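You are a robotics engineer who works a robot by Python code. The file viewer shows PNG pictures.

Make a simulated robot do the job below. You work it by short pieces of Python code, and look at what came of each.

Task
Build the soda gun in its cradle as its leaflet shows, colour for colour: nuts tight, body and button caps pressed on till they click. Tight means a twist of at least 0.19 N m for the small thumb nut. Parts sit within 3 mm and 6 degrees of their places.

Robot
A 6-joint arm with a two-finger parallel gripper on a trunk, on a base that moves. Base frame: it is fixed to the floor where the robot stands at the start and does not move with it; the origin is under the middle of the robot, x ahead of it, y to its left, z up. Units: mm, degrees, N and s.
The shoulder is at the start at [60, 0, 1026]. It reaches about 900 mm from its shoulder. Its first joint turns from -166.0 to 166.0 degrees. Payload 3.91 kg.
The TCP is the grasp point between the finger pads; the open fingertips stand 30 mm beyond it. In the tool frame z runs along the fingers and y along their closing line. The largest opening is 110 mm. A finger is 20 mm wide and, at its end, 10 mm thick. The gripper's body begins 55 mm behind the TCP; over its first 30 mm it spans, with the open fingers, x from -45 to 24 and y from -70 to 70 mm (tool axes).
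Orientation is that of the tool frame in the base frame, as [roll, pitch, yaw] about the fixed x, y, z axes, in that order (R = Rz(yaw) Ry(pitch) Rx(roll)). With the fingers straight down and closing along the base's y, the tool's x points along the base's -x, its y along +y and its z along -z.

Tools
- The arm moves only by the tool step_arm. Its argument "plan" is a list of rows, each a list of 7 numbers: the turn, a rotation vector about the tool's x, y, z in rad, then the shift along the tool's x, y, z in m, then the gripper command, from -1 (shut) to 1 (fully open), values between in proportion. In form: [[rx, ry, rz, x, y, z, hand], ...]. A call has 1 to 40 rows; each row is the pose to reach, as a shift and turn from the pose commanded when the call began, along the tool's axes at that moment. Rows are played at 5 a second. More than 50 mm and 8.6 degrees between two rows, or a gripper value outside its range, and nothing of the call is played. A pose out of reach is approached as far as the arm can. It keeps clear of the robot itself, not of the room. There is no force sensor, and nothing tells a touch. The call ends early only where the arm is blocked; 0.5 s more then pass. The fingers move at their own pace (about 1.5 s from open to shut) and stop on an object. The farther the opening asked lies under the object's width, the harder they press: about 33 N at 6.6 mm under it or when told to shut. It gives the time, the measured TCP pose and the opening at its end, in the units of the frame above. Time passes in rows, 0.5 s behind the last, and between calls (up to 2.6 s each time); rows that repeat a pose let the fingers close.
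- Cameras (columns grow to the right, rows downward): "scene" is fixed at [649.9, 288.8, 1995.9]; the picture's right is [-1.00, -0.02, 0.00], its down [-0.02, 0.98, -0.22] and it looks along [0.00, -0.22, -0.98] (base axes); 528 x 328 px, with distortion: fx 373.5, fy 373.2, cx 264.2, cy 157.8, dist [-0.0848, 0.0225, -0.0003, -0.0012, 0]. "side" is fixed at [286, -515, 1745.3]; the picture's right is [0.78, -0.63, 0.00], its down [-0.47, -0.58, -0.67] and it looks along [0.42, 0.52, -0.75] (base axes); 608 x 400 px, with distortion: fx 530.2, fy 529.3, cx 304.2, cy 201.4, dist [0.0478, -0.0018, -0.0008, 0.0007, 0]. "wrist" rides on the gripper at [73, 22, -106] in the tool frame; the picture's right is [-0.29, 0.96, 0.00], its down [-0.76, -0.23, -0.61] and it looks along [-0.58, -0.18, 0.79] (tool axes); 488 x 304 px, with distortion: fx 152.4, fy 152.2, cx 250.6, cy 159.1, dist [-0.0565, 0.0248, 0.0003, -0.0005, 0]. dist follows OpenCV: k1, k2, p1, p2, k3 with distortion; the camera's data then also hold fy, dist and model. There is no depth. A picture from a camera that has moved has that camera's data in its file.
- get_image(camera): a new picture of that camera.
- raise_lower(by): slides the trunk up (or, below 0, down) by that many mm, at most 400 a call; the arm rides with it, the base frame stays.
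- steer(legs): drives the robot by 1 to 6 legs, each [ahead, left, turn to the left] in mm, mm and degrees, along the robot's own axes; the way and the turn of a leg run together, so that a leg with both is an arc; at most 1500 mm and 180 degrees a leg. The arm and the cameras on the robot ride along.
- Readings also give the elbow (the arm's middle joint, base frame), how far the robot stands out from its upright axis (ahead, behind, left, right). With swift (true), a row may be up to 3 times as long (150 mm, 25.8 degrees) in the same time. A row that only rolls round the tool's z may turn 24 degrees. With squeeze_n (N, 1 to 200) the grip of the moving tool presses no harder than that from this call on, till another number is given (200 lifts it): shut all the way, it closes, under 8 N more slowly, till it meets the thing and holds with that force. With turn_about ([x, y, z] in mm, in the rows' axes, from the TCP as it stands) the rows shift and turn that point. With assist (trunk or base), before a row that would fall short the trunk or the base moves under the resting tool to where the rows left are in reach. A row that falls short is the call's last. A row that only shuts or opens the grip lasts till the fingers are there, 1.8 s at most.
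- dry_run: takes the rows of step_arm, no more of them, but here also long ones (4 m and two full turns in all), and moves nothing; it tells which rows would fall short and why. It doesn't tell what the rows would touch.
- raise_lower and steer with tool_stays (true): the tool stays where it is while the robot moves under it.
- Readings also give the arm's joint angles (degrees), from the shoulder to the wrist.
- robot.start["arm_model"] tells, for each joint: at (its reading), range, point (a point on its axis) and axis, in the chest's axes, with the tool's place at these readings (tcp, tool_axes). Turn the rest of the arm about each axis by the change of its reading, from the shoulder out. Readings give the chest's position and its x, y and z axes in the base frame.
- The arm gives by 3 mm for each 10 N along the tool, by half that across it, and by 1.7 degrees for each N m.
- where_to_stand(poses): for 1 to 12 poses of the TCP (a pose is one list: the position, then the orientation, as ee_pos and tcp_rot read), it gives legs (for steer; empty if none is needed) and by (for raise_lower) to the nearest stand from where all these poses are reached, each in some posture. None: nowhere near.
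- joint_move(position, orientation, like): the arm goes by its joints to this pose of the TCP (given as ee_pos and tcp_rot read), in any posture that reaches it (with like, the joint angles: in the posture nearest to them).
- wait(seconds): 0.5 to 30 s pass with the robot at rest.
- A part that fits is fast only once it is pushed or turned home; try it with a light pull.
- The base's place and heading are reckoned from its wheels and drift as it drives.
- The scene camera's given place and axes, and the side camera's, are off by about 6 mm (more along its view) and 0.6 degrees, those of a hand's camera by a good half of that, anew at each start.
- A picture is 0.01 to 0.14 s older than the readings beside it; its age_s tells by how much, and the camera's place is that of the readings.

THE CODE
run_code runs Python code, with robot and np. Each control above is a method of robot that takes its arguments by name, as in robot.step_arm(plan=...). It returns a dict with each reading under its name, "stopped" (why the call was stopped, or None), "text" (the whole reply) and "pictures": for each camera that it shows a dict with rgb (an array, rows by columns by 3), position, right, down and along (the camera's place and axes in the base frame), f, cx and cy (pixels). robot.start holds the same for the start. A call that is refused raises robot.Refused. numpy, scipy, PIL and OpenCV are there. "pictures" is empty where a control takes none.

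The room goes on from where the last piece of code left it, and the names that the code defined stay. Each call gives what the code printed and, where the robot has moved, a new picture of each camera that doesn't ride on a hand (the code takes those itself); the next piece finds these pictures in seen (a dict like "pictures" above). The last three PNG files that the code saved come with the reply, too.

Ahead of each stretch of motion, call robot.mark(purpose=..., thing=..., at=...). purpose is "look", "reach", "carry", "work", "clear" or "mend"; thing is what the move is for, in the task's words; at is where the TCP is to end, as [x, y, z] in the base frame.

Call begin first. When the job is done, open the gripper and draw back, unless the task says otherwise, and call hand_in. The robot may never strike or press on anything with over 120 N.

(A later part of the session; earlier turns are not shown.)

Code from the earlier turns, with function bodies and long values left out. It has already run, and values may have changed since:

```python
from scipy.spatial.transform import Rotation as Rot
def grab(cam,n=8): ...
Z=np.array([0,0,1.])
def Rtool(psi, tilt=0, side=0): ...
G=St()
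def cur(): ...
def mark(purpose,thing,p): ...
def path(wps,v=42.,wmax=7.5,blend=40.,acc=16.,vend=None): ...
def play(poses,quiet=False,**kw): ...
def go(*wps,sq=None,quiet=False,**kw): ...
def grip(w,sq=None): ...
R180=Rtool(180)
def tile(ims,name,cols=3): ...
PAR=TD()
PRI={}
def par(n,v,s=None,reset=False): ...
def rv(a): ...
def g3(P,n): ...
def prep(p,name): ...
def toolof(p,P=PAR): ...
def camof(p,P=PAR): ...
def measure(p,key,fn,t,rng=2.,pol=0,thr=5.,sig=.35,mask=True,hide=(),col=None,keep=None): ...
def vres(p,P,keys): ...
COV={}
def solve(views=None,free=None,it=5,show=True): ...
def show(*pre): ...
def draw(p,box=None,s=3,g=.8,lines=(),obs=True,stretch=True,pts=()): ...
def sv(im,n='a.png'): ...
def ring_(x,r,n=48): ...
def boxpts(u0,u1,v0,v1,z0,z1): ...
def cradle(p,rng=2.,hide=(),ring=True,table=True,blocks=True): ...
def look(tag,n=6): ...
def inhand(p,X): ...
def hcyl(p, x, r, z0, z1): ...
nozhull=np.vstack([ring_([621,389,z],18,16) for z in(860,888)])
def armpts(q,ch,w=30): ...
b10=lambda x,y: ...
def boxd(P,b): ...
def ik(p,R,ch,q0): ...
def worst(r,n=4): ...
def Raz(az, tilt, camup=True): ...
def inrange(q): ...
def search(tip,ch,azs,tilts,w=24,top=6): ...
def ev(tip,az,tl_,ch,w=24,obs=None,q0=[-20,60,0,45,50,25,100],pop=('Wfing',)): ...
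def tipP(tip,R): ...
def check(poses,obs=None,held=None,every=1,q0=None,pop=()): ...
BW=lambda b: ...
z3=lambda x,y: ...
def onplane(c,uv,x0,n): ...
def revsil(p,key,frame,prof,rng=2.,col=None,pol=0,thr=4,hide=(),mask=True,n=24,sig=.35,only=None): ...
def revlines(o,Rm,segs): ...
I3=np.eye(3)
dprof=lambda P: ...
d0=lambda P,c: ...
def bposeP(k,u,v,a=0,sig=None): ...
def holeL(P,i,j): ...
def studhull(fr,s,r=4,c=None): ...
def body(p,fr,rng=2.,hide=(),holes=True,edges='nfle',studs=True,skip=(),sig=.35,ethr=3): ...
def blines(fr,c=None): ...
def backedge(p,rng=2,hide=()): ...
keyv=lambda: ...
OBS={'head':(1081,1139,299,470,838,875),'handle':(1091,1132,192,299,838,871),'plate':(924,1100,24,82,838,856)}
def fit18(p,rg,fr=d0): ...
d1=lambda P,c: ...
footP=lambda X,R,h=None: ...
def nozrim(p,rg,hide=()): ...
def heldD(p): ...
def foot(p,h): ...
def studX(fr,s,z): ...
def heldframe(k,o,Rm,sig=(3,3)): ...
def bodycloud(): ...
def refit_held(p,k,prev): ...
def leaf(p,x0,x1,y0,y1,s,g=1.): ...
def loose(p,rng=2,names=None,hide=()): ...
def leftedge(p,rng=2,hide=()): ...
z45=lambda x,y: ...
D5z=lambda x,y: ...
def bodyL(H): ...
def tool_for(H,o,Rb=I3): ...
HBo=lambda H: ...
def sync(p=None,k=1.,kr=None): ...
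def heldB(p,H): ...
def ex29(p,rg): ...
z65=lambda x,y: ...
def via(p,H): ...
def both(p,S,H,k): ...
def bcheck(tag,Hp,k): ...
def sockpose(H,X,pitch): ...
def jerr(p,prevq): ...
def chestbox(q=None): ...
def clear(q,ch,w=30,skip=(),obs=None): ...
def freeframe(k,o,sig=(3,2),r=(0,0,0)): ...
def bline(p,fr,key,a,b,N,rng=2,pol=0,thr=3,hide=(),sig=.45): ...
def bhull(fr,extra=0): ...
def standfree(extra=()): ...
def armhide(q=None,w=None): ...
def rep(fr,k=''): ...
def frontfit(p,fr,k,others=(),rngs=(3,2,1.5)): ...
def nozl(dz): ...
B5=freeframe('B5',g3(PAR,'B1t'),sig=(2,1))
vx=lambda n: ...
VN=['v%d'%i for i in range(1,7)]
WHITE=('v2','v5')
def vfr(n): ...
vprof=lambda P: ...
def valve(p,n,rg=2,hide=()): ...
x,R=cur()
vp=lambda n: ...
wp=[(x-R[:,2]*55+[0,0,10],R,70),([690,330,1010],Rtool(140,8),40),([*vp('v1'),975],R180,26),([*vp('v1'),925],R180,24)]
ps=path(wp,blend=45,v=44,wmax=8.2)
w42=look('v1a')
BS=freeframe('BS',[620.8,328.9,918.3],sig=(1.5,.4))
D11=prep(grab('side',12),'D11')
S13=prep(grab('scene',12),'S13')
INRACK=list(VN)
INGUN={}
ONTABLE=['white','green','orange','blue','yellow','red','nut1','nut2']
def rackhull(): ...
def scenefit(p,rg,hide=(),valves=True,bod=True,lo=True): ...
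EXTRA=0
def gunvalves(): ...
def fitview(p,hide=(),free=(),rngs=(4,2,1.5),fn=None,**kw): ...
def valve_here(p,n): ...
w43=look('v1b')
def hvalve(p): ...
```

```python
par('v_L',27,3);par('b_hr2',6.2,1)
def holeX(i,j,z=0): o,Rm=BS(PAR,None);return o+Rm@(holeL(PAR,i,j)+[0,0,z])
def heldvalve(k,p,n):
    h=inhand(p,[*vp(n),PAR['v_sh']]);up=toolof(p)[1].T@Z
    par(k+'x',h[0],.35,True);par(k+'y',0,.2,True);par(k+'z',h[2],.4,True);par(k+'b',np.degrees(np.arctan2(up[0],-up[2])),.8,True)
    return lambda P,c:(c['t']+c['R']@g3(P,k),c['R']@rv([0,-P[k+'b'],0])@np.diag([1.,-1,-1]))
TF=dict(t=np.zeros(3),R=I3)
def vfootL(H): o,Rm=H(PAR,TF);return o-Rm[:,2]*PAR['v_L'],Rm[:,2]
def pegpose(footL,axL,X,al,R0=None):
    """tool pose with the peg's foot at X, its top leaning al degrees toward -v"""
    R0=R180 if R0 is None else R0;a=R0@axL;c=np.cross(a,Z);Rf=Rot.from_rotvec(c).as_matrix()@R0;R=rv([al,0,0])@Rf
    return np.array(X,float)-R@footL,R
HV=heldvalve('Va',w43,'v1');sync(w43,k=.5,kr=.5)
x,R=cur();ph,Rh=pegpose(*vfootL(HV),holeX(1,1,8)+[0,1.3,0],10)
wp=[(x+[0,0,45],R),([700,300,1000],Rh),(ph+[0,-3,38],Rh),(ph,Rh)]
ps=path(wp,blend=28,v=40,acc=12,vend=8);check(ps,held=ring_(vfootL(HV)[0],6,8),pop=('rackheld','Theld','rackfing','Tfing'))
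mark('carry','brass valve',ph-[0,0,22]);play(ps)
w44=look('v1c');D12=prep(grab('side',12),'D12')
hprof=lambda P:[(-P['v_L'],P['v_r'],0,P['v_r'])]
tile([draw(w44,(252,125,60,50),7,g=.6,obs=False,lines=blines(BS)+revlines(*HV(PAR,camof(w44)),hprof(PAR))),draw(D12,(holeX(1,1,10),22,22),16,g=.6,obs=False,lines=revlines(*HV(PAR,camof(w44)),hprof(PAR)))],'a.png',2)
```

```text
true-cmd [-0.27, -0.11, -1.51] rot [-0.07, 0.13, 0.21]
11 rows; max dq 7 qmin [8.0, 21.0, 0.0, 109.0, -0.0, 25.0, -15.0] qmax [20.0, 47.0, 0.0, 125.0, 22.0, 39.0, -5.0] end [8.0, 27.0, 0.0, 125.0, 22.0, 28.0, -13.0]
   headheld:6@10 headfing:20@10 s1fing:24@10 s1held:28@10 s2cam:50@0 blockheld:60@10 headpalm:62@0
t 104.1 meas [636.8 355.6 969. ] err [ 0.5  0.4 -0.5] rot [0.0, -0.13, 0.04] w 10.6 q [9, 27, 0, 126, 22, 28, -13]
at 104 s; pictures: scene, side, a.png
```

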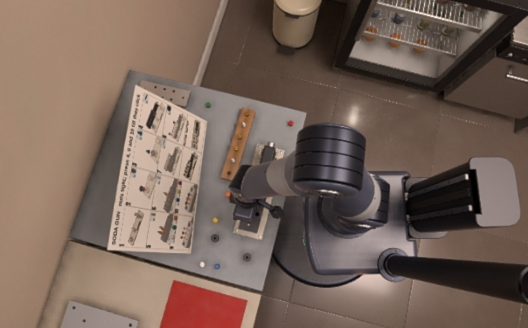

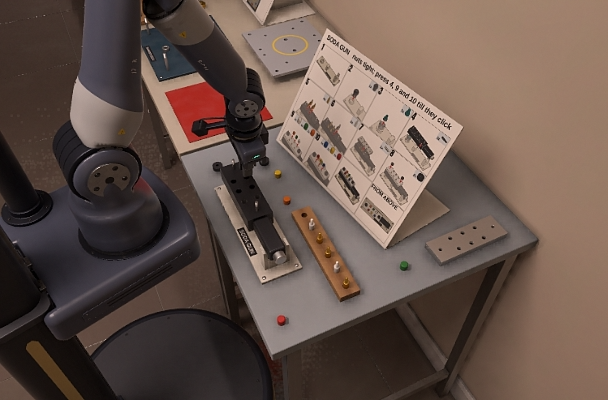

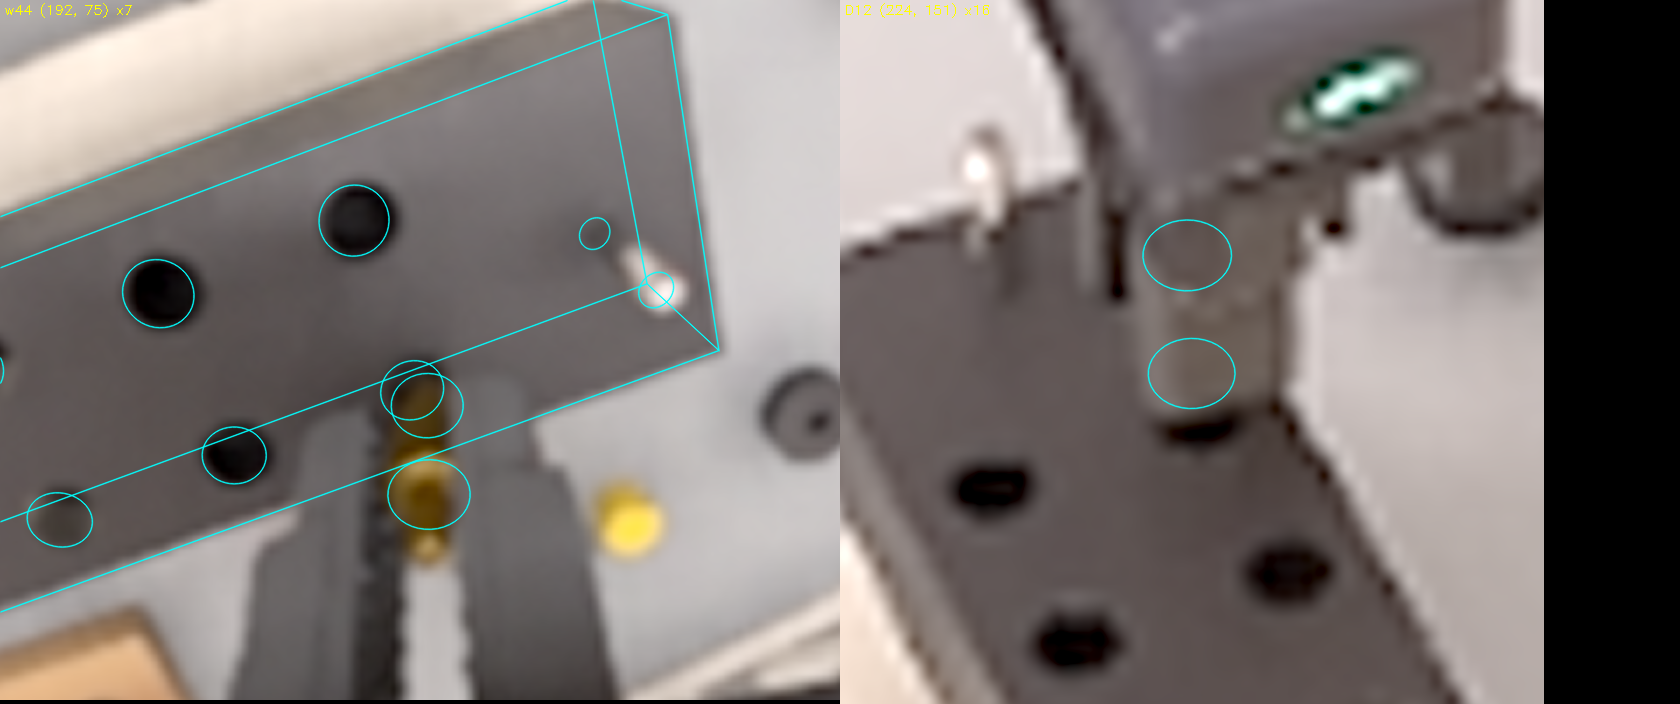

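```python
_body=body
def body(p,fr,rng=2.,hide=(),holes=True,edges='nfle',studs=True,skip=(),sig=.35,ethr=3):
    if not('tm' in p and p['id']>=42): return _body(p,fr,rng,hide,holes,edges,studs,skip,sig,ethr)
    n=_body(p,fr,rng,hide,False,edges,False,skip,sig,ethr)
    c=camof(p);H=list(hide)+[studhull(fr,s,c=c) for s in(-1,1)]
    W=lambda P,c,L:(lambda o,Rm:L@Rm.T+o)(*fr(P,c))
    for i in(-1,1):
        for j in(-1,0,1):
            if holes and (i,j) not in skip: n+=measure(p,f'bh{i}{j}',lambda P,c,t,i=i,j=j:W(P,c,holeL(P,i,j)+P['b_hr2']*np.c_[np.cos(t),np.sin(t),0*t]),np.linspace(0,2*np.pi,16,endpoint=False),rng,1,2,.22,hide=H)
    return n
fitview(w44,hide=lambda:hvalve(w44),free=['BS','b_hr2'])
fitview(w42,free=['BS','b_hr2'],rngs=(3,2))
solve([w42,w43,w44,D11,S13],lambda a:a.startswith(('w42','w43','w44','BS','b_hr2','b_px','b_py','b_hw','b_hl')));rep(BS);show('b_')
def footrep(p,H,ij):
    t,R=toolof(p);f=t+R@vfootL(H)[0];d=f-holeX(*ij);print('foot - hole',d.round(2).tolist());return d
footrep(w44,HV,(1,1))
tile([draw(w44,(252,110,70,55),7,g=.6),draw(w44,(253,138,20,22),17,g=.5,obs=False,lines=revlines(*HV(PAR,camof(w44)),hprof(PAR))[:1]+[ring_(holeX(1,1),6.1)])],'a.png',2)
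```

```text
w44 res 0.20 n 505 dt [-0.1 -0.3 -0.3] dr [-0.06, 0.05, 0.05]
w42 res 0.35 n 375 dt [ 0.3 -0.6 -0.5] dr [-0.19, 0.1, -0.0]
w42:0.38/375 w43:0.44/336 w44:0.21/505 D11:0.14/123 S13:0.24/109
 centre [621.71, 329.97, 916.92] rot [0.24, 0.15, -0.07] socket [621.7, 390.12, 881.18] fork [621.41, 170.12, 880.25]
b_r=285.00(0.00) b_z=200.00(0.00) b_hw=27.96(0.09) b_hl=84.95(0.15) b_h=36.13(0.44) b_px=15.05(0.06) b_py=32.02(0.08) b_y0=0.15(0.08) b_sy=68.01(0.05) b_sh=27.71(0.25) b_sr=2.53(0.15) b_hr=5.38(0.03) b_hr2=5.90(0.04)
foot - hole [-0.57, 0.56, 7.79]
at 104 s; pictures: a.png
```

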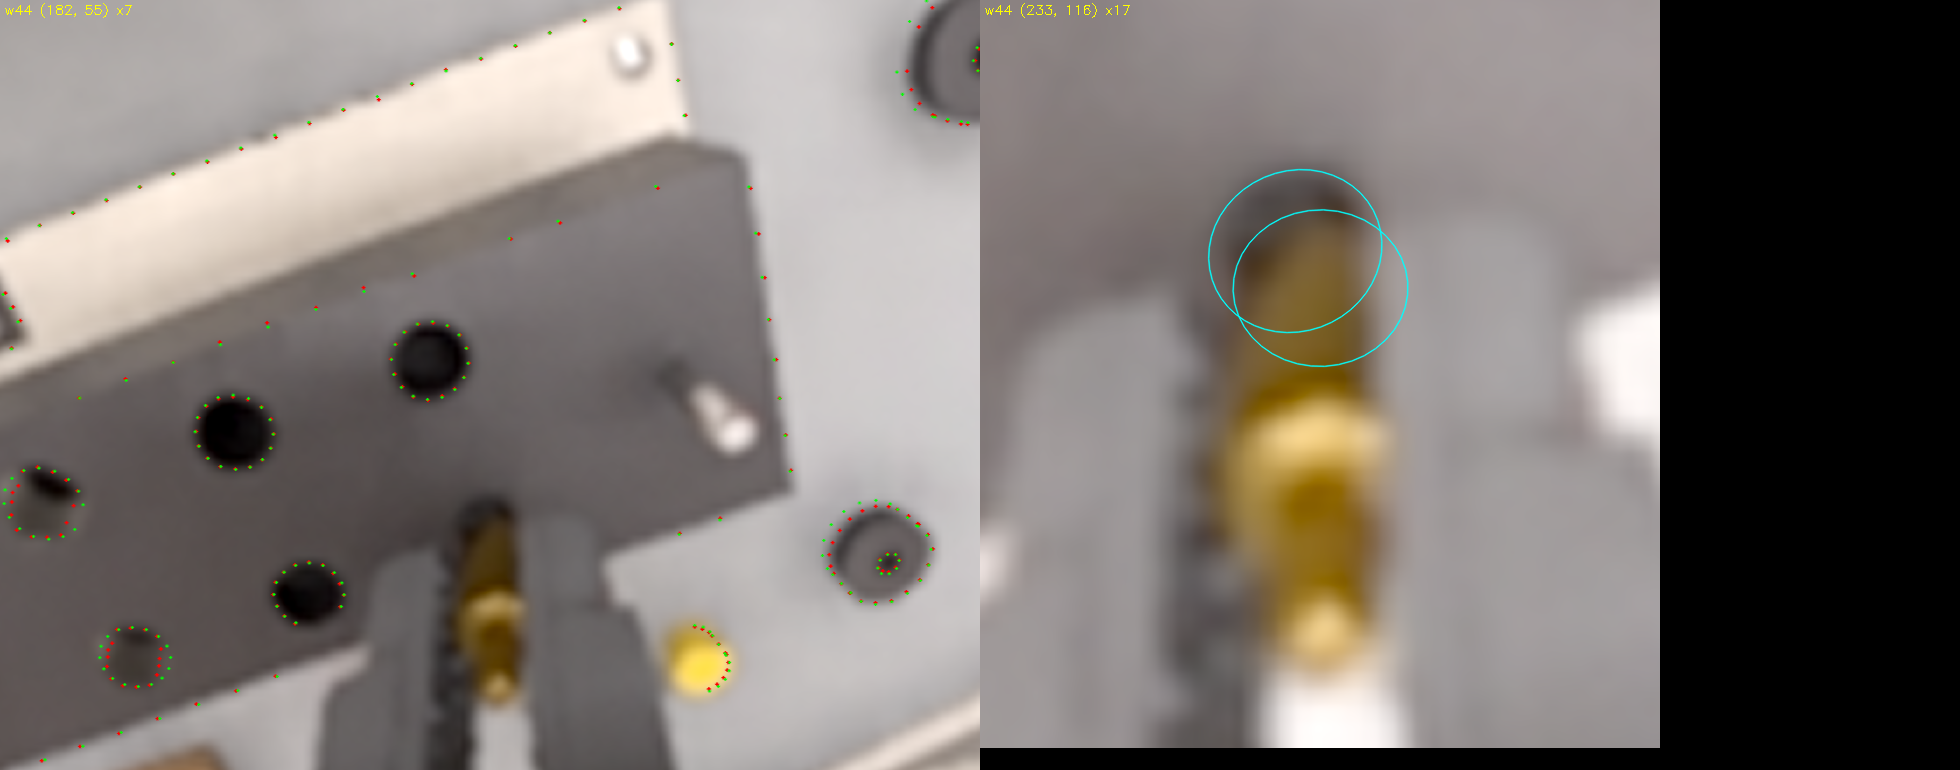

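```python
par('b_hr3',5.2,1)
def body(p,fr,rng=2.,hide=(),holes=True,edges='nfle',studs=True,skip=(),sig=.35,ethr=3):
    n=_body(p,fr,rng,hide,False,edges,False,skip,sig,ethr)
    c=camof(p);H=list(hide)+[studhull(fr,s,c=c) for s in(-1,1)]
    W=lambda P,c,L:(lambda o,Rm:L@Rm.T+o)(*fr(P,c))
    for i in(-1,1):
        for j in(-1,0,1):
            rn='b_hr' if 'tm' not in p else('b_hr3' if j<0 else 'b_hr2')
            if holes and (i,j) not in skip: n+=measure(p,f'bh{i}{j}',lambda P,c,t,i=i,j=j,rn=rn:W(P,c,holeL(P,i,j)+P[rn]*np.c_[np.cos(t),np.sin(t),0*t]),np.linspace(0,2*np.pi,16,endpoint=False),rng,1,1.5,(.22 if j>=0 else .35) if 'tm' in p else .4,hide=H)
    return n
def local(p,hide,free=(),rngs=(3,1.5,1.5),edges='fle',fn=None):
    p['obs']={}
    for k in 'xyz': PRI[p['name']+'t'+k]=(0,1.5)
    for rg in rngs:
        body(p,BS,rg,hide=hide()+gunvalves(),skip=list(INGUN.values()),edges=edges)
        if fn: fn(p,rg)
        solve([p],lambda a:a.startswith((p['name']+'t',p['name']+'r')+tuple(free)),show=False,it=4)
    print(p['name'],'res %.2f'%np.median(abs(vres(p,PAR,list(p['obs'])))),'n',sum(len(o['t']) for o in p['obs'].values()),'dt',g3(PAR,p['name']+'t').round(2).tolist(),'dr',g3(PAR,p['name']+'r').round(2).tolist(),'sd',[round(COV[p['name']+'t'+k],2) for k in'xyz'])
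local(w44,lambda:hvalve(w44),free=['b_hr2','b_hr3']);show('b_hr');d=footrep(w44,HV,(1,1))
sync(w44,k=1,kr=.5)
STROKE=[(1.3,3.8,10),(1.3,.8,10),(1.2,-1.4,10),(.2,-2,10),(-.7,-2.5,8),(-.7,-3.2,4),(-.3,-4.5,1),(0,-7,0)]
def stroke(H,ij,seq=STROKE,du=0):
    f,a=vfootL(H);return [(*pegpose(f,a,holeX(*ij,z)+[du,dv,0],al),0) for dv,z,al in seq]
play(stroke(HV,(1,1)))
w45=look('v1d');local(w45,lambda:hvalve(w45));footrep(w45,HV,(1,1))
sv(draw(w45,(252,125,55,45),9,g=.5))
```

```text
w44 res 0.15 n 100 dt [-0.08, -0.25, -0.66] dr [-0.01, -0.02, 0.06] sd [np.float64(0.14), np.float64(0.11), np.float64(0.27)]
b_hr=5.38(0.03) b_hr2=5.87(0.05) b_hr3=5.45(0.13)
foot - hole [-0.51, 0.52, 7.61]
true-cmd [-0.45, -0.29, -0.79] rot [-0.02, -0.16, 0.13]
t 106.2 meas [635.2 363.1 956.1] err [-1.3  1.   1.3] rot [-0.2, -0.13, 0.06] w 10.6 q [0, 30, 0, 124, 0, 26, 15] 
w45 res 0.18 n 96 dt [0.34, -1.27, -1.48] dr [0.04, -0.01, 0.06] sd [np.float64(0.13), np.float64(0.11), np.float64(0.25)]
foot - hole [-0.12, 0.12, -7.37]
at 106 s; pictures: scene, side, a.png
```

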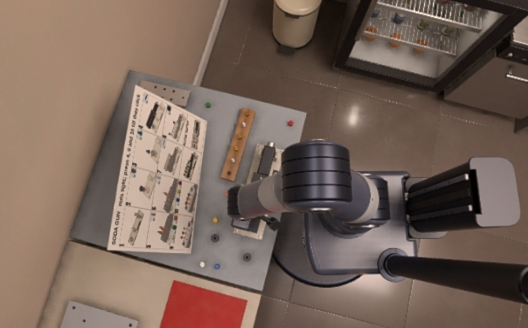

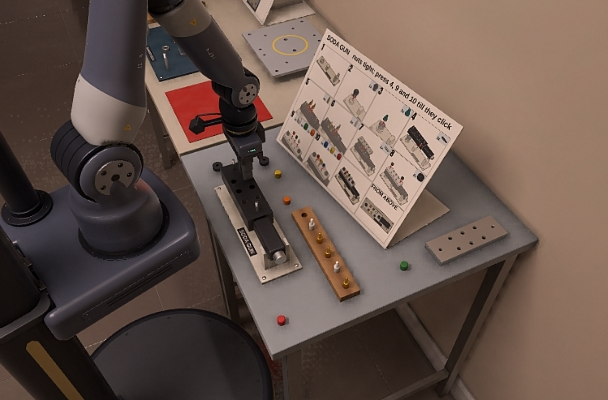

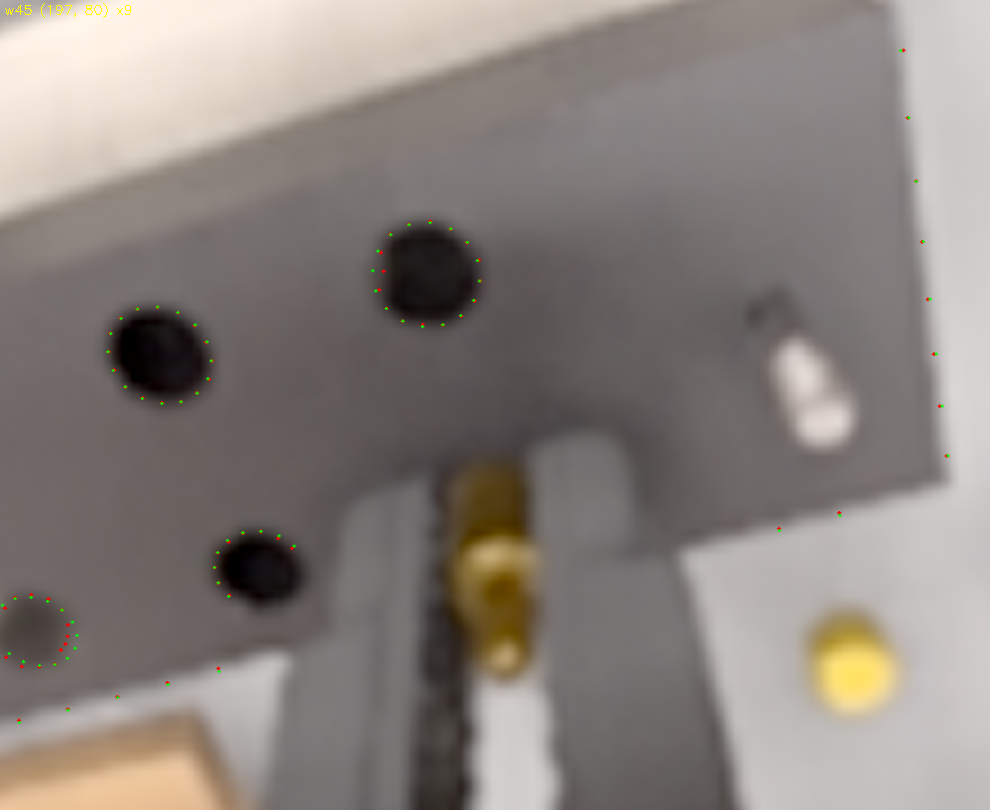

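```python
print(STROKE)
print(cur())
```

```text
[(1.3, 3.8, 10), (1.3, 0.8, 10), (1.2, -1.4, 10), (0.2, -2, 10), (-0.7, -2.5, 8), (-0.7, -3.2, 4), (-0.3, -4.5, 1), (0, -7, 0)]
(array([636.5, 362.1, 954.7]), array([[-1.,  0., -0.],
       [ 0.,  1.,  0.],
       [ 0.,  0., -1.]]))
at 106 s; pictures: none, as the robot has not moved
```

```python
p,R=cur()
mark('carry','brass valve',p+[0,0,-5.5])
go((p+[0,0,-5.5],R,0))
w=look('v1 deep');local(w,lambda:hvalve(w));footrep(w,HV,(1,1))
sv(draw(w,(holeX(1,1,5),60,45),6))
```

```text
t 106.7 meas [635.8 363.6 950.7] err [-0.7  1.5  1.4] rot [-0.1, -0.03, 0.06] w 10.6 q [0, 31, 0, 124, 0, 25, 15] 
w46 res 0.18 n 96 dt [0.47, -0.59, -1.4] dr [0.02, -0.01, 0.08] sd [np.float64(0.12), np.float64(0.1), np.float64(0.24)]
foot - hole [0.04, 0.2, -12.16]
at 107 s; pictures: scene, side, a.png
```

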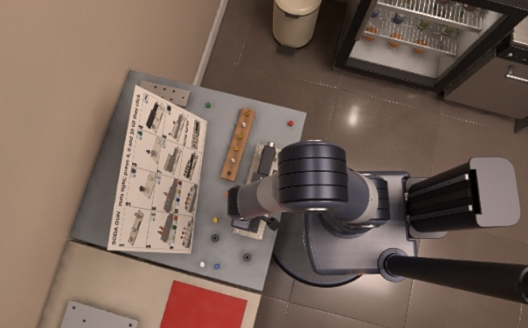

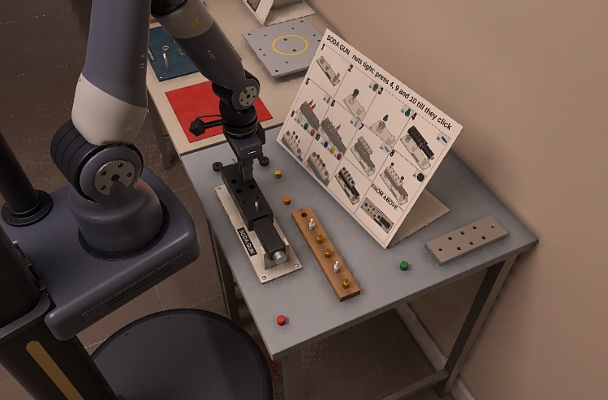

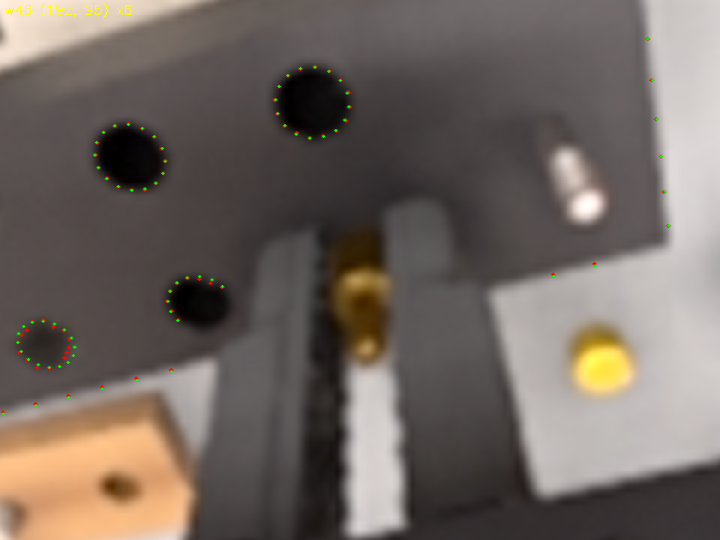

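```python
p,R=cur()
mark('clear','brass valve',p+[0,0,32])
play([(p,R,18)]+path([(p+[0,0,32],R,20)],v=20)[0:0]+[(p+[0,0,8],R,18),(p+[0,0,22],R,19),(p+[0,0,32],R,20)])
INGUN['v1']=(1,1)
w=look('after v1');local(w,lambda:[])
pr=lambda sh:[(0,PAR['v_r'],sh,PAR['v_r']),(sh,PAR['v_sr'],sh+13.5,PAR['v_sr'])]
sv(draw(w,(holeX(1,1,5),45,35),8,lines=revlines(holeX(1,1),I3,pr(10))))
D=prep(grab('side',6),'D60');sv(draw(D,(holeX(1,1,5),30,25),10),'b.png')
```

```text
t 108.6 meas [635.2 363.6 983.1] err [-1.3  1.5  1.8] rot [-0.2, -0.13, 0.06] w 20.5 q [0, 25, 0, 124, 0, 32, 15] 
w47 res 0.17 n 99 dt [-0.01, -0.85, -1.09] dr [0.02, -0.02, 0.05] sd [np.float64(0.16), np.float64(0.14), np.float64(0.32)]
at 109 s; pictures: scene, side, a.png, b.png
```

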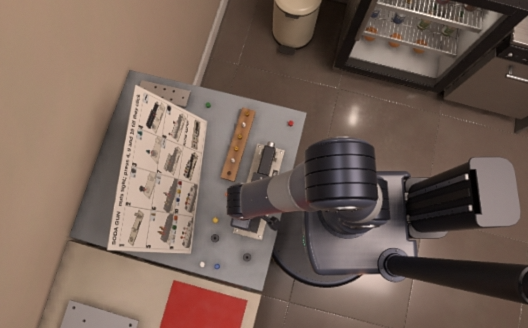

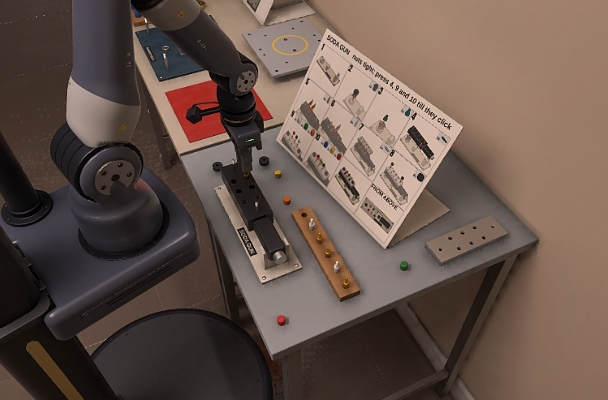

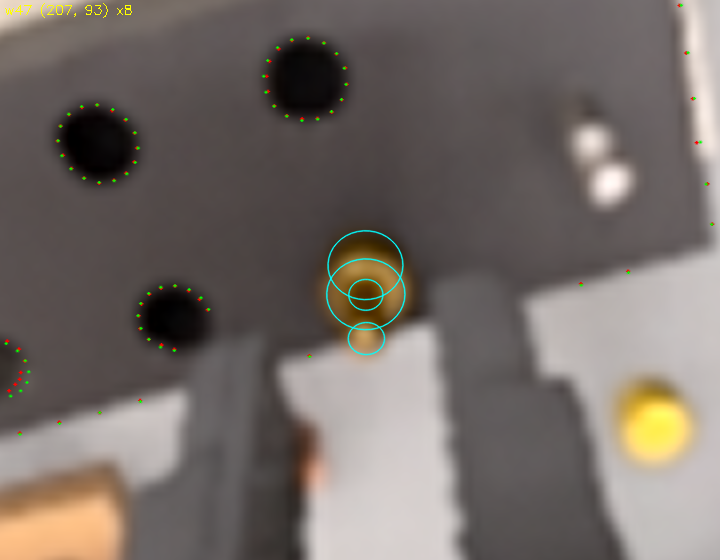

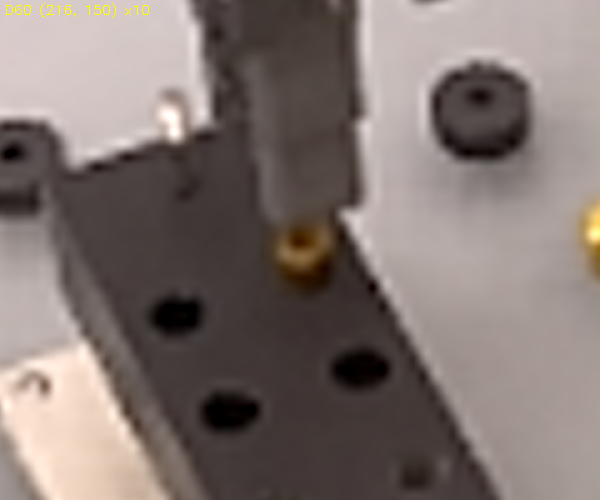

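```python
def seatfit(p,n,ij,hide=(),show=True):
    par('g'+n+'z',9.5,3,True)
    fr=lambda P,c:(holeX(*ij)+[0,0,P['g'+n+'z']],I3)
    pf=lambda P:[(-7,P['v_r'],0,P['v_r']),(0,P['v_sr'],P['v_top']-P['v_sh'],P['v_sr'])]
    q=dict(p);q['obs']={}
    for rg in(2,1.5):
        revsil(q,'G'+n,fr,pf,rg,[1,.3,-1] if n not in WHITE else None,thr=3,hide=hide,n=16,sig=.45)
        q['obs'].pop('G'+n+'_00',None)
        solve([q],lambda a:a=='g'+n+'z',show=False)
    print(n,'shoulder above head',round(PAR['g'+n+'z'],2),'+-',round(COV['g'+n+'z'],2));return q
q=seatfit(w,'v1',(1,1));sv(draw(q,(holeX(1,1,5),30,25),10))
sync(w,k=.5,kr=.3)
tgt=np.r_[vp('v3'),925]
ps=path([([680,290,1000],R180,22),(tgt+[0,12,30],R180,24),(tgt,R180,24)])
check(ps)
```

```text
v1 shoulder above head 8.73 +- 0.47
true-cmd [-1.23, 0.72, 0.83] rot [-0.17, -0.21, 0.14]
9 rows; max dq 6 qmin [1.0, 25.0, 0.0, 106.0, -0.0, 31.0, -18.0] qmax [33.0, 43.0, 0.0, 123.0, 0.0, 37.0, 14.0] end [33.0, 43.0, 0.0, 106.0, 0.0, 31.0, -18.0]
   s1fing:21@0 headfing:35@0 rackfing:39@8 s2fing:46@2 Tfing:57@8 handlefing:60@3 forkfing:62@8
at 109 s; pictures: a.png
```

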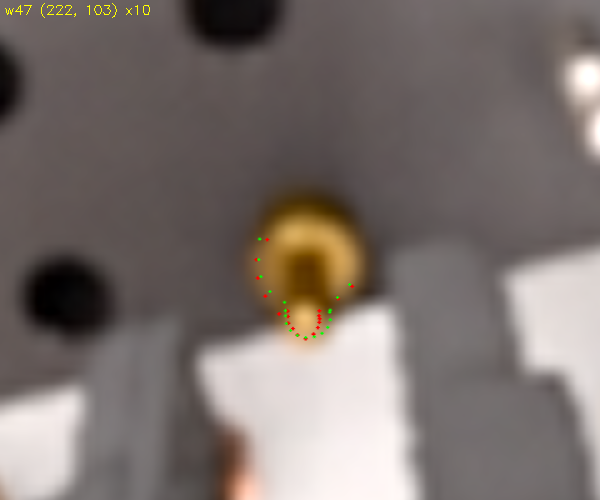

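```python
mark('reach','brass valve',np.r_[vp('v3'),890])
play(ps)
w=look('v3 hover');fitview(w);valve_here(w,'v3')
sv(draw(w,(np.r_[vp('v3'),870],70,50),5))
print(toolof(w)[0]-np.r_[vp('v3'),925])
```

```text
t 110.9 meas [725.3 178.4 924.2] err [ 0.8  2.  -0.8] rot [0.2, 0.2, 0.06] w 23.2 q [33, 43, 0, 106, 0, 31, -18] 
w48 res 0.35 n 289 dt [-0.5 -1.9 -0. ] dr [-0.07, 0.12, 0.02]
v3 [723.91, 176.66] shift [-0.6, 0.17]
[ 0.8 -0.8 -1.3]
at 111 s; pictures: scene, side, a.png
```

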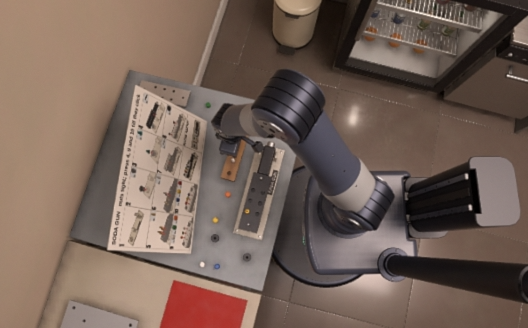

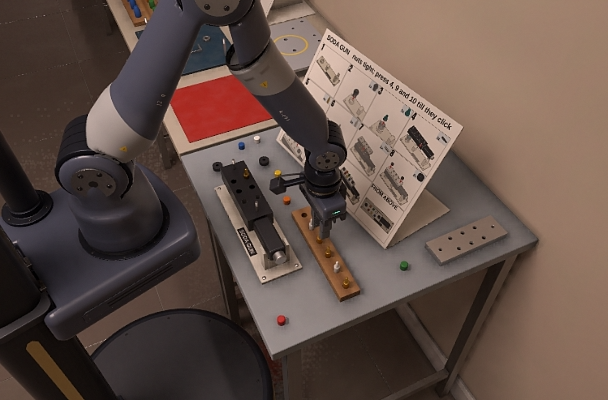

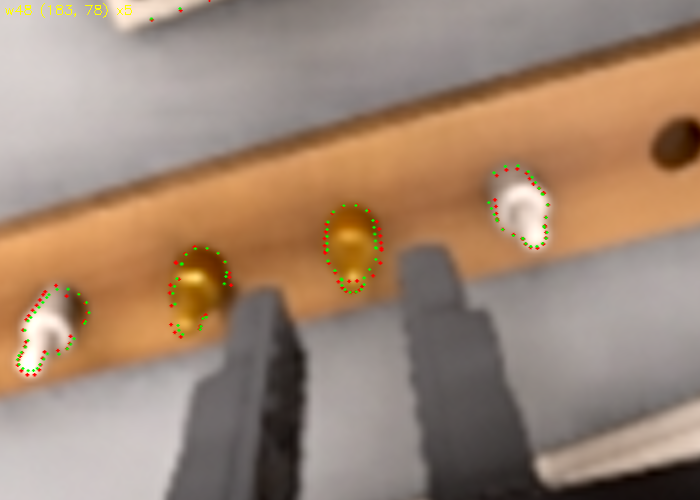

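```python
def pickvalve(n,w,key,z=890):
    sync(w,k=.7,kr=.4)
    x=np.r_[vp(n),z]
    ps=path([(x,R180,20)],v=25,vend=10);play(ps+[(x,R180,0)])
    w=look(n+' held');INRACK.remove(n);fitview(w,hide=lambda:hvalve(w),bod=False)
    H=heldvalve(key,w,n);print('in hand',g3(PAR,key).round(2),round(PAR[key+'b'],2),'tool-valve',(toolof(w)[0]-x).round(2).tolist())
    return w,H
w,HV=pickvalve('v3',w,'Vb')
c=camof(w);o,Rm=HV(PAR,c)
sv(draw(w,(np.r_[vp('v3'),870],60,45),6,lines=revlines(o,Rm,vprof(PAR))))
```

```text
true-cmd [0.24, -0.66, -1.25] rot [0.07, 0.29, 0.08]
t 112.4 meas [724.5 176.9 891.6] err [0.6 0.3 1.6] rot [0.1, 0.3, 0.06] w 10.4 q [32, 48, 0, 106, 0, 26, -18] 
w49 res 0.32 n 229 dt [ 0.4 -0.7 -0.5] dr [-0.22, 0.2, -0.04]
in hand [ 0.7  0.  20.1] 0.46 tool-valve [0.82, 0.13, 0.9]
at 112 s; pictures: scene, side, a.png
```

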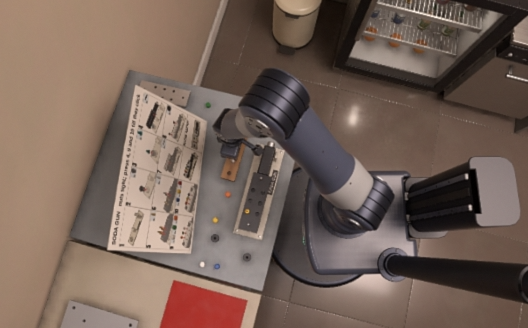

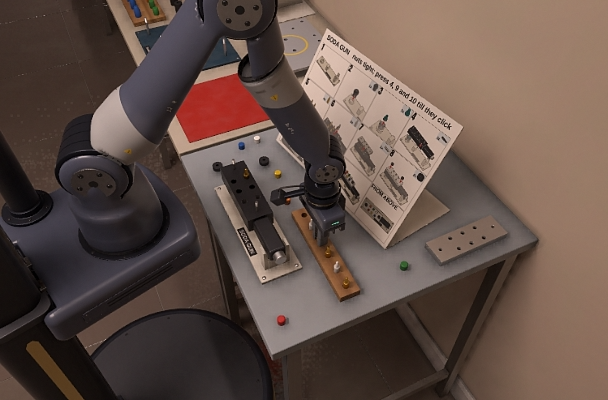

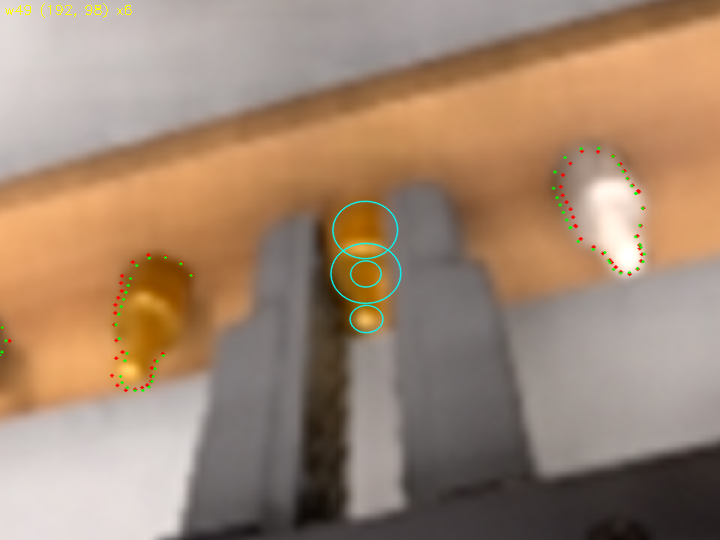

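```python
def heldpts(H,r=6):
    f,a=vfootL(H);return np.vstack([ring_(f-[0,0,z],r,8) for z in(0,10,20)])
def carryvalve(w,H,ij,dry=False):
    sync(w,k=.5,kr=.3);x,R=cur()
    ph,Rh=pegpose(*vfootL(H),holeX(*ij,8)+[0,1.3,0],10)
    a=x+[0,0,45];b=ph+[0,-3,38];m=a+(b-a)*.35;m[2]=1003
    ps=path([(a,R,0),(m,Rh,0),(b,Rh,0),(ph,Rh,0)],vend=11)
    check(ps[2:],held=heldpts(H))
    if dry: return
    mark('carry',('white' if H is not None and G.cur in WHITE else 'brass')+' valve',pegpose(*vfootL(H),holeX(*ij,-13),0)[0])
    play(ps)
    w=look('hover hole');local(w,lambda:hvalve(w));footrep(w,H,ij);return w
G.cur='v3'
OBS['v1']=(630,643,355,369,917,940)
carryvalve(w,HV,(-1,1),dry=True) if False else None
w=carryvalve(w,HV,(-1,1))
c=camof(w);o,Rm=HV(PAR,c)
sv(draw(w,(holeX(-1,1),70,50),6,lines=revlines(o,Rm,[(-27,5.7,0,5.7),(0,2.5,13.5,2.5)])))
```

```text
true-cmd [0.82, 0.13, 0.9] rot [-0.11, 0.46, 0.02]
9 rows; max dq 11 qmin [8.0, 17.0, 0.0, 109.0, 5.0, 26.0, -24.0] qmax [32.0, 37.0, 0.0, 130.0, 23.0, 41.0, -10.0] end [8.0, 25.0, 0.0, 130.0, 23.0, 26.0, -14.0]
   headheld:6@8 v1fing:13@8 v1held:18@8 headfing:22@8 s1fing:24@8 s1held:27@8 s2held:35@3
t 114.9 meas [609.5 356.6 973.6] err [2.  1.4 2.1] rot [0.1, 0.05, -0.22] w 10.4 q [8, 24, 0, 130, 23, 27, -13] 
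w50 res 0.23 n 72 dt [-0.71, -1.1, 0.21] dr [0.01, 0.0, -0.02] sd [np.float64(0.21), np.float64(0.14), np.float64(0.36)]
foot - hole [0.42, 1.38, 10.38]
at 115 s; pictures: scene, side, a.png
```

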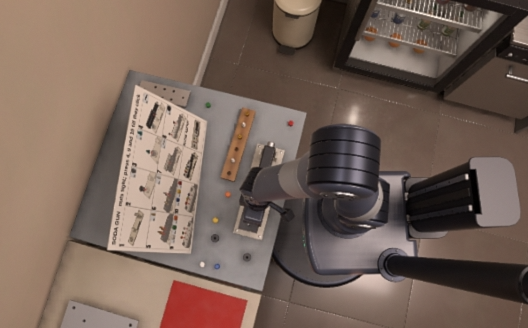

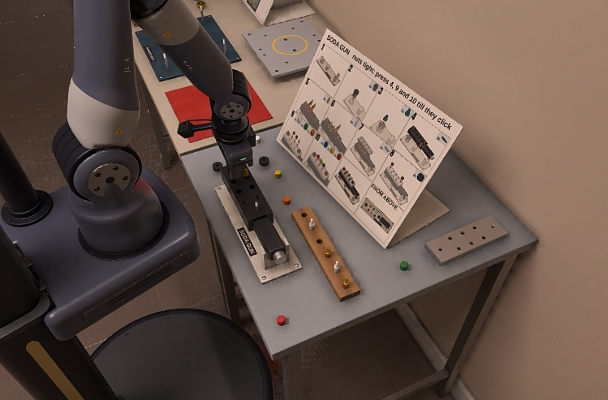

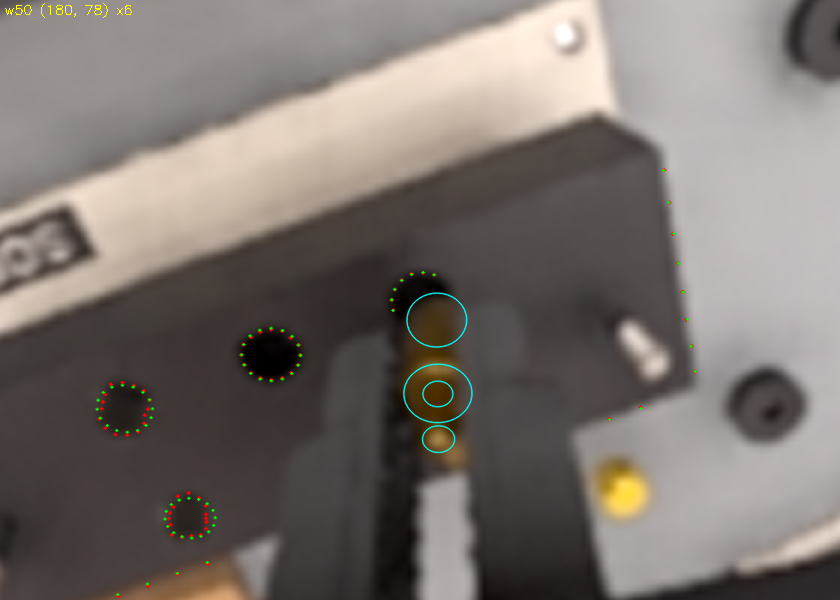

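```python
sync(w,k=1,kr=.5)
play(stroke(HV,(-1,1)))
w=look('v3 in');local(w,lambda:hvalve(w));d=footrep(w,HV,(-1,1))
c=camof(w);o,Rm=HV(PAR,c)
sv(draw(w,(holeX(-1,1),60,45),6,lines=revlines(o,Rm,[(0,5.7,0,5.7),(0,2.5,13.5,2.5)])))
```

```text
true-cmd [0.39, 0.01, 2.36] rot [0.13, 0.03, -0.18]
t 116.9 meas [607.2 363.3 955.6] err [-0.3  1.2 -1.6] rot [-0.1, -0.26, -0.14] w 10.4 q [-2, 28, 0, 129, 0, 23, 17] 
w51 res 0.19 n 59 dt [-0.31, -0.68, -0.94] dr [0.04, 0.02, -0.0] sd [np.float64(0.21), np.float64(0.15), np.float64(0.3)]
foot - hole [-0.67, 0.36, -9.26]
at 117 s; pictures: scene, side, a.png
```

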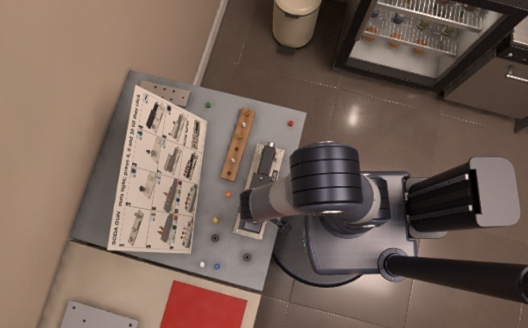

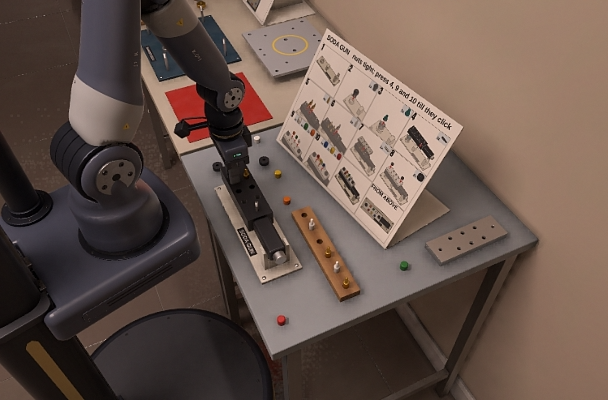

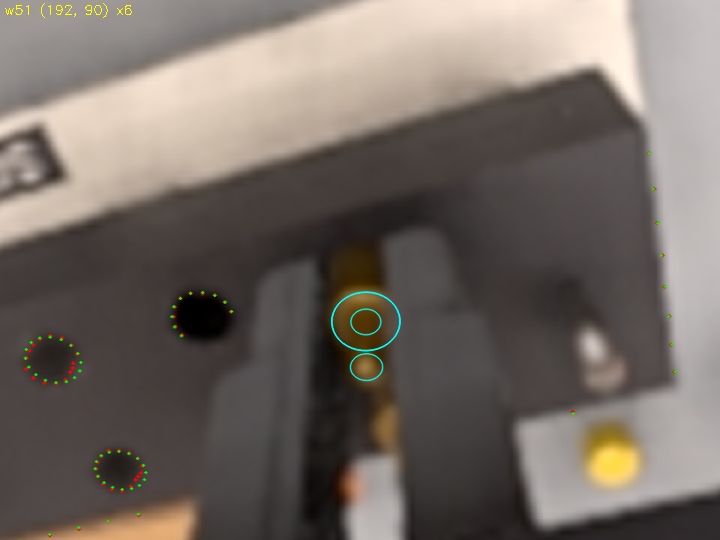

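```python
def release(n,ij,d,H,nxt=None,depth=-14):
    p,R=cur();f,a=vfootL(H);tipgap=f[2]-30
    dz=max(depth,-(tipgap-2.5))-d[2];x=p+[-d[0]*.4,-d[1]*.4,dz]
    play([(x,R,0),(x,R,18)]);INGUN[n]=ij
    X=holeX(*ij);OBS[n]=(X[0]-6,X[0]+6,X[1]-6,X[1]+6,917,940)
    if nxt is None: return
    tgt=np.r_[vp(nxt),925];a=x+[0,0,36];m=a+(tgt-a)*.45;m[2]=995
    ps=path([(a,R,19),(m,R180,22),(tgt+[-3,8,32],R180,24),(tgt,R180,24)],vend=12)
    check(ps[1:])
    mark('clear','valve',a);play(ps[:0]) if False else None
    mark('reach',('white' if nxt in WHITE else 'brass')+' valve',np.r_[vp(nxt),890])
    play(ps)
    w=look(nxt+' hover');fitview(w);valve_here(w,nxt);print('tool - target',(toolof(w)[0]-np.r_[vp(nxt),925]).round(2));G.cur=nxt;return w
w=release('v3',(-1,1),d,HV,'v4')
sv(draw(w,(np.r_[vp('v4'),870],70,50),5))
D=prep(grab('side',6),'D61');sv(draw(D,(holeX(0,0,5),36,30),10),'b.png')
```

```text
t 117.8 meas [607.3 364.1 951. ] err [-0.4  2.1 -1.5] rot [-0.0, -0.26, -0.24] w 18.6 q [-2, 29, 0, 129, 0, 22, 17] 
10 rows; max dq 8 qmin [-1.0, 22.0, 0.0, 104.0, 0.0, 30.0, -23.0] qmax [38.0, 44.0, 0.0, 128.0, 0.0, 36.0, 16.0] end [38.0, 44.0, 0.0, 104.0, 0.0, 32.0, -23.0]
   v3fing:12@0 s1fing:16@0 v1fing:17@0 s2fing:22@2 headfing:34@0 rackfing:39@9 handlefing:48@4
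t 120.3 meas [724.  139.1 924. ] err [ 0.2  1.9 -1. ] rot [-0.0, -0.1, -0.44] w 23.5 q [38, 44, 0, 104, 0, 32, -23] 
w52 res 0.27 n 205 dt [-1.  -0.7  0.4] dr [-0.18, 0.11, 0.11]
v4 [723.35, 136.53] shift [-0.48, -0.64]
tool - target [-0.   1.3 -0.8]
at 120 s; pictures: scene, side, a.png, b.png
```

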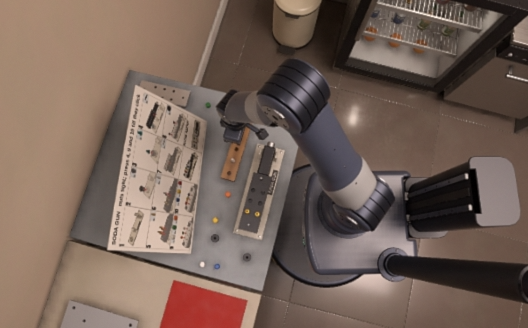

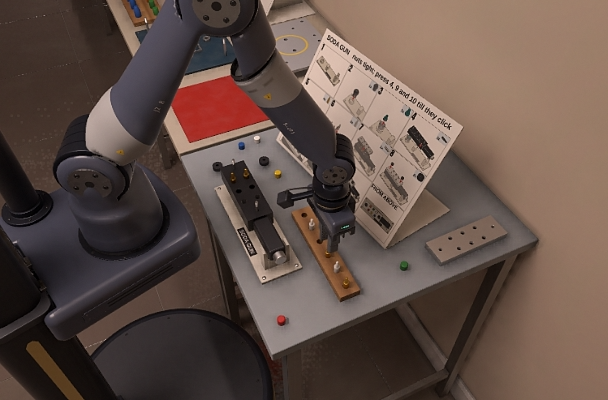

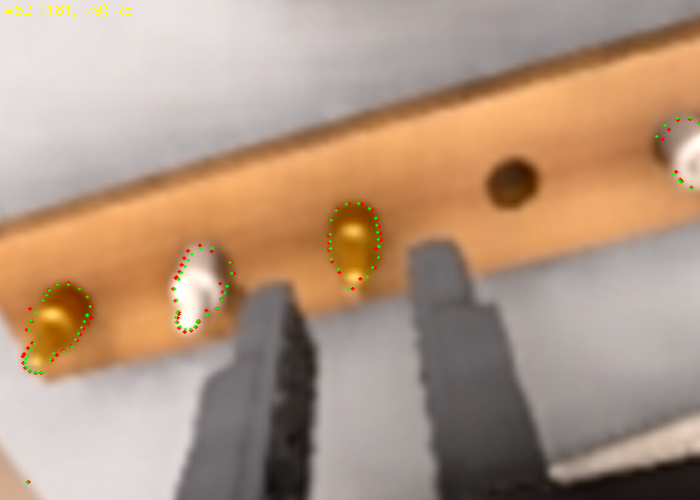

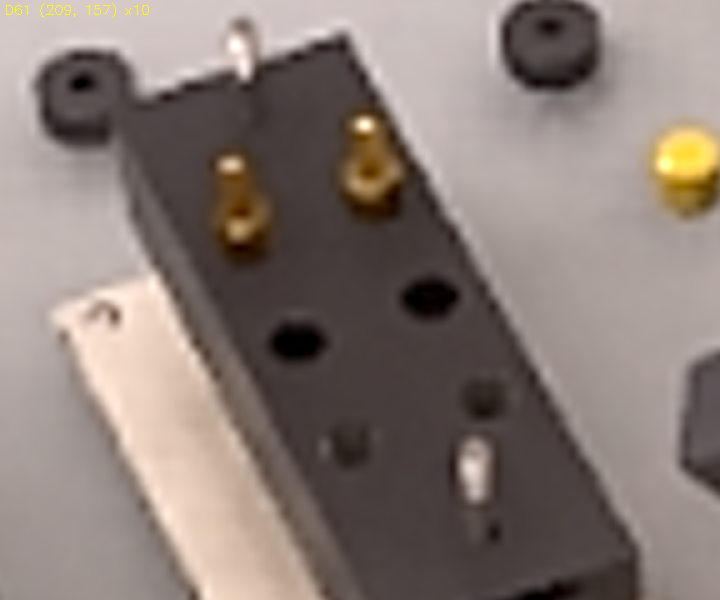

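```python
w,HV=pickvalve('v4',w,'Vc')
c=camof(w);o,Rm=HV(PAR,c)
a=draw(w,(np.r_[vp('v4'),870],50,40),6,lines=revlines(o,Rm,vprof(PAR)))
assert 9.5<G.last['grip_width']<11.5
w=carryvalve(w,HV,(1,0))
c=camof(w);o,Rm=HV(PAR,c)
tile([a,draw(w,(holeX(1,0),70,40),6,lines=revlines(o,Rm,[(-27,5.7,0,5.7),(0,2.5,13.5,2.5)]))],'a.png',2)
```

```text
true-cmd [-0.51, 0.64, -0.79] rot [-0.16, 0.0, -0.23]
t 122.0 meas [722.9 135.5 890.5] err [-0.5 -1.   0.5] rot [0.1, -0.2, 0.06] w 10.4 q [38, 49, 0, 103, 0, 27, -24] 
w53 res 0.32 n 175 dt [ 0.3 -0.1 -0.8] dr [-0.39, 0.15, 0.02]
in hand [-0.1  0.  19.3] -0.03 tool-valve [-0.07, -0.4, 0.04]
true-cmd [-0.07, -0.4, 0.04] rot [-0.29, -0.03, 0.13]
9 rows; max dq 10 qmin [15.0, 20.0, 0.0, 106.0, 4.0, 29.0, -29.0] qmax [38.0, 39.0, 0.0, 126.0, 21.0, 43.0, -16.0] end [15.0, 27.0, 0.0, 126.0, 21.0, 29.0, -19.0]
   headheld:6@8 v1fing:17@8 v1held:18@8 headfing:21@8 v3fing:23@8 v3held:29@8 s2held:37@4
t 124.6 meas [638.1 323.  970.5] err [ 1.4 -0.4  0. ] rot [0.2, 0.13, -0.03] w 10.4 q [15, 27, 0, 125, 21, 30, -19] 
w54 res 0.19 n 71 dt [-0.26, -0.52, -0.83] dr [0.02, -0.01, 0.01] sd [np.float64(0.16), np.float64(0.13), np.float64(0.32)]
foot - hole [1.2, 1.25, 7.69]
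at 125 s; pictures: scene, side, a.png
```

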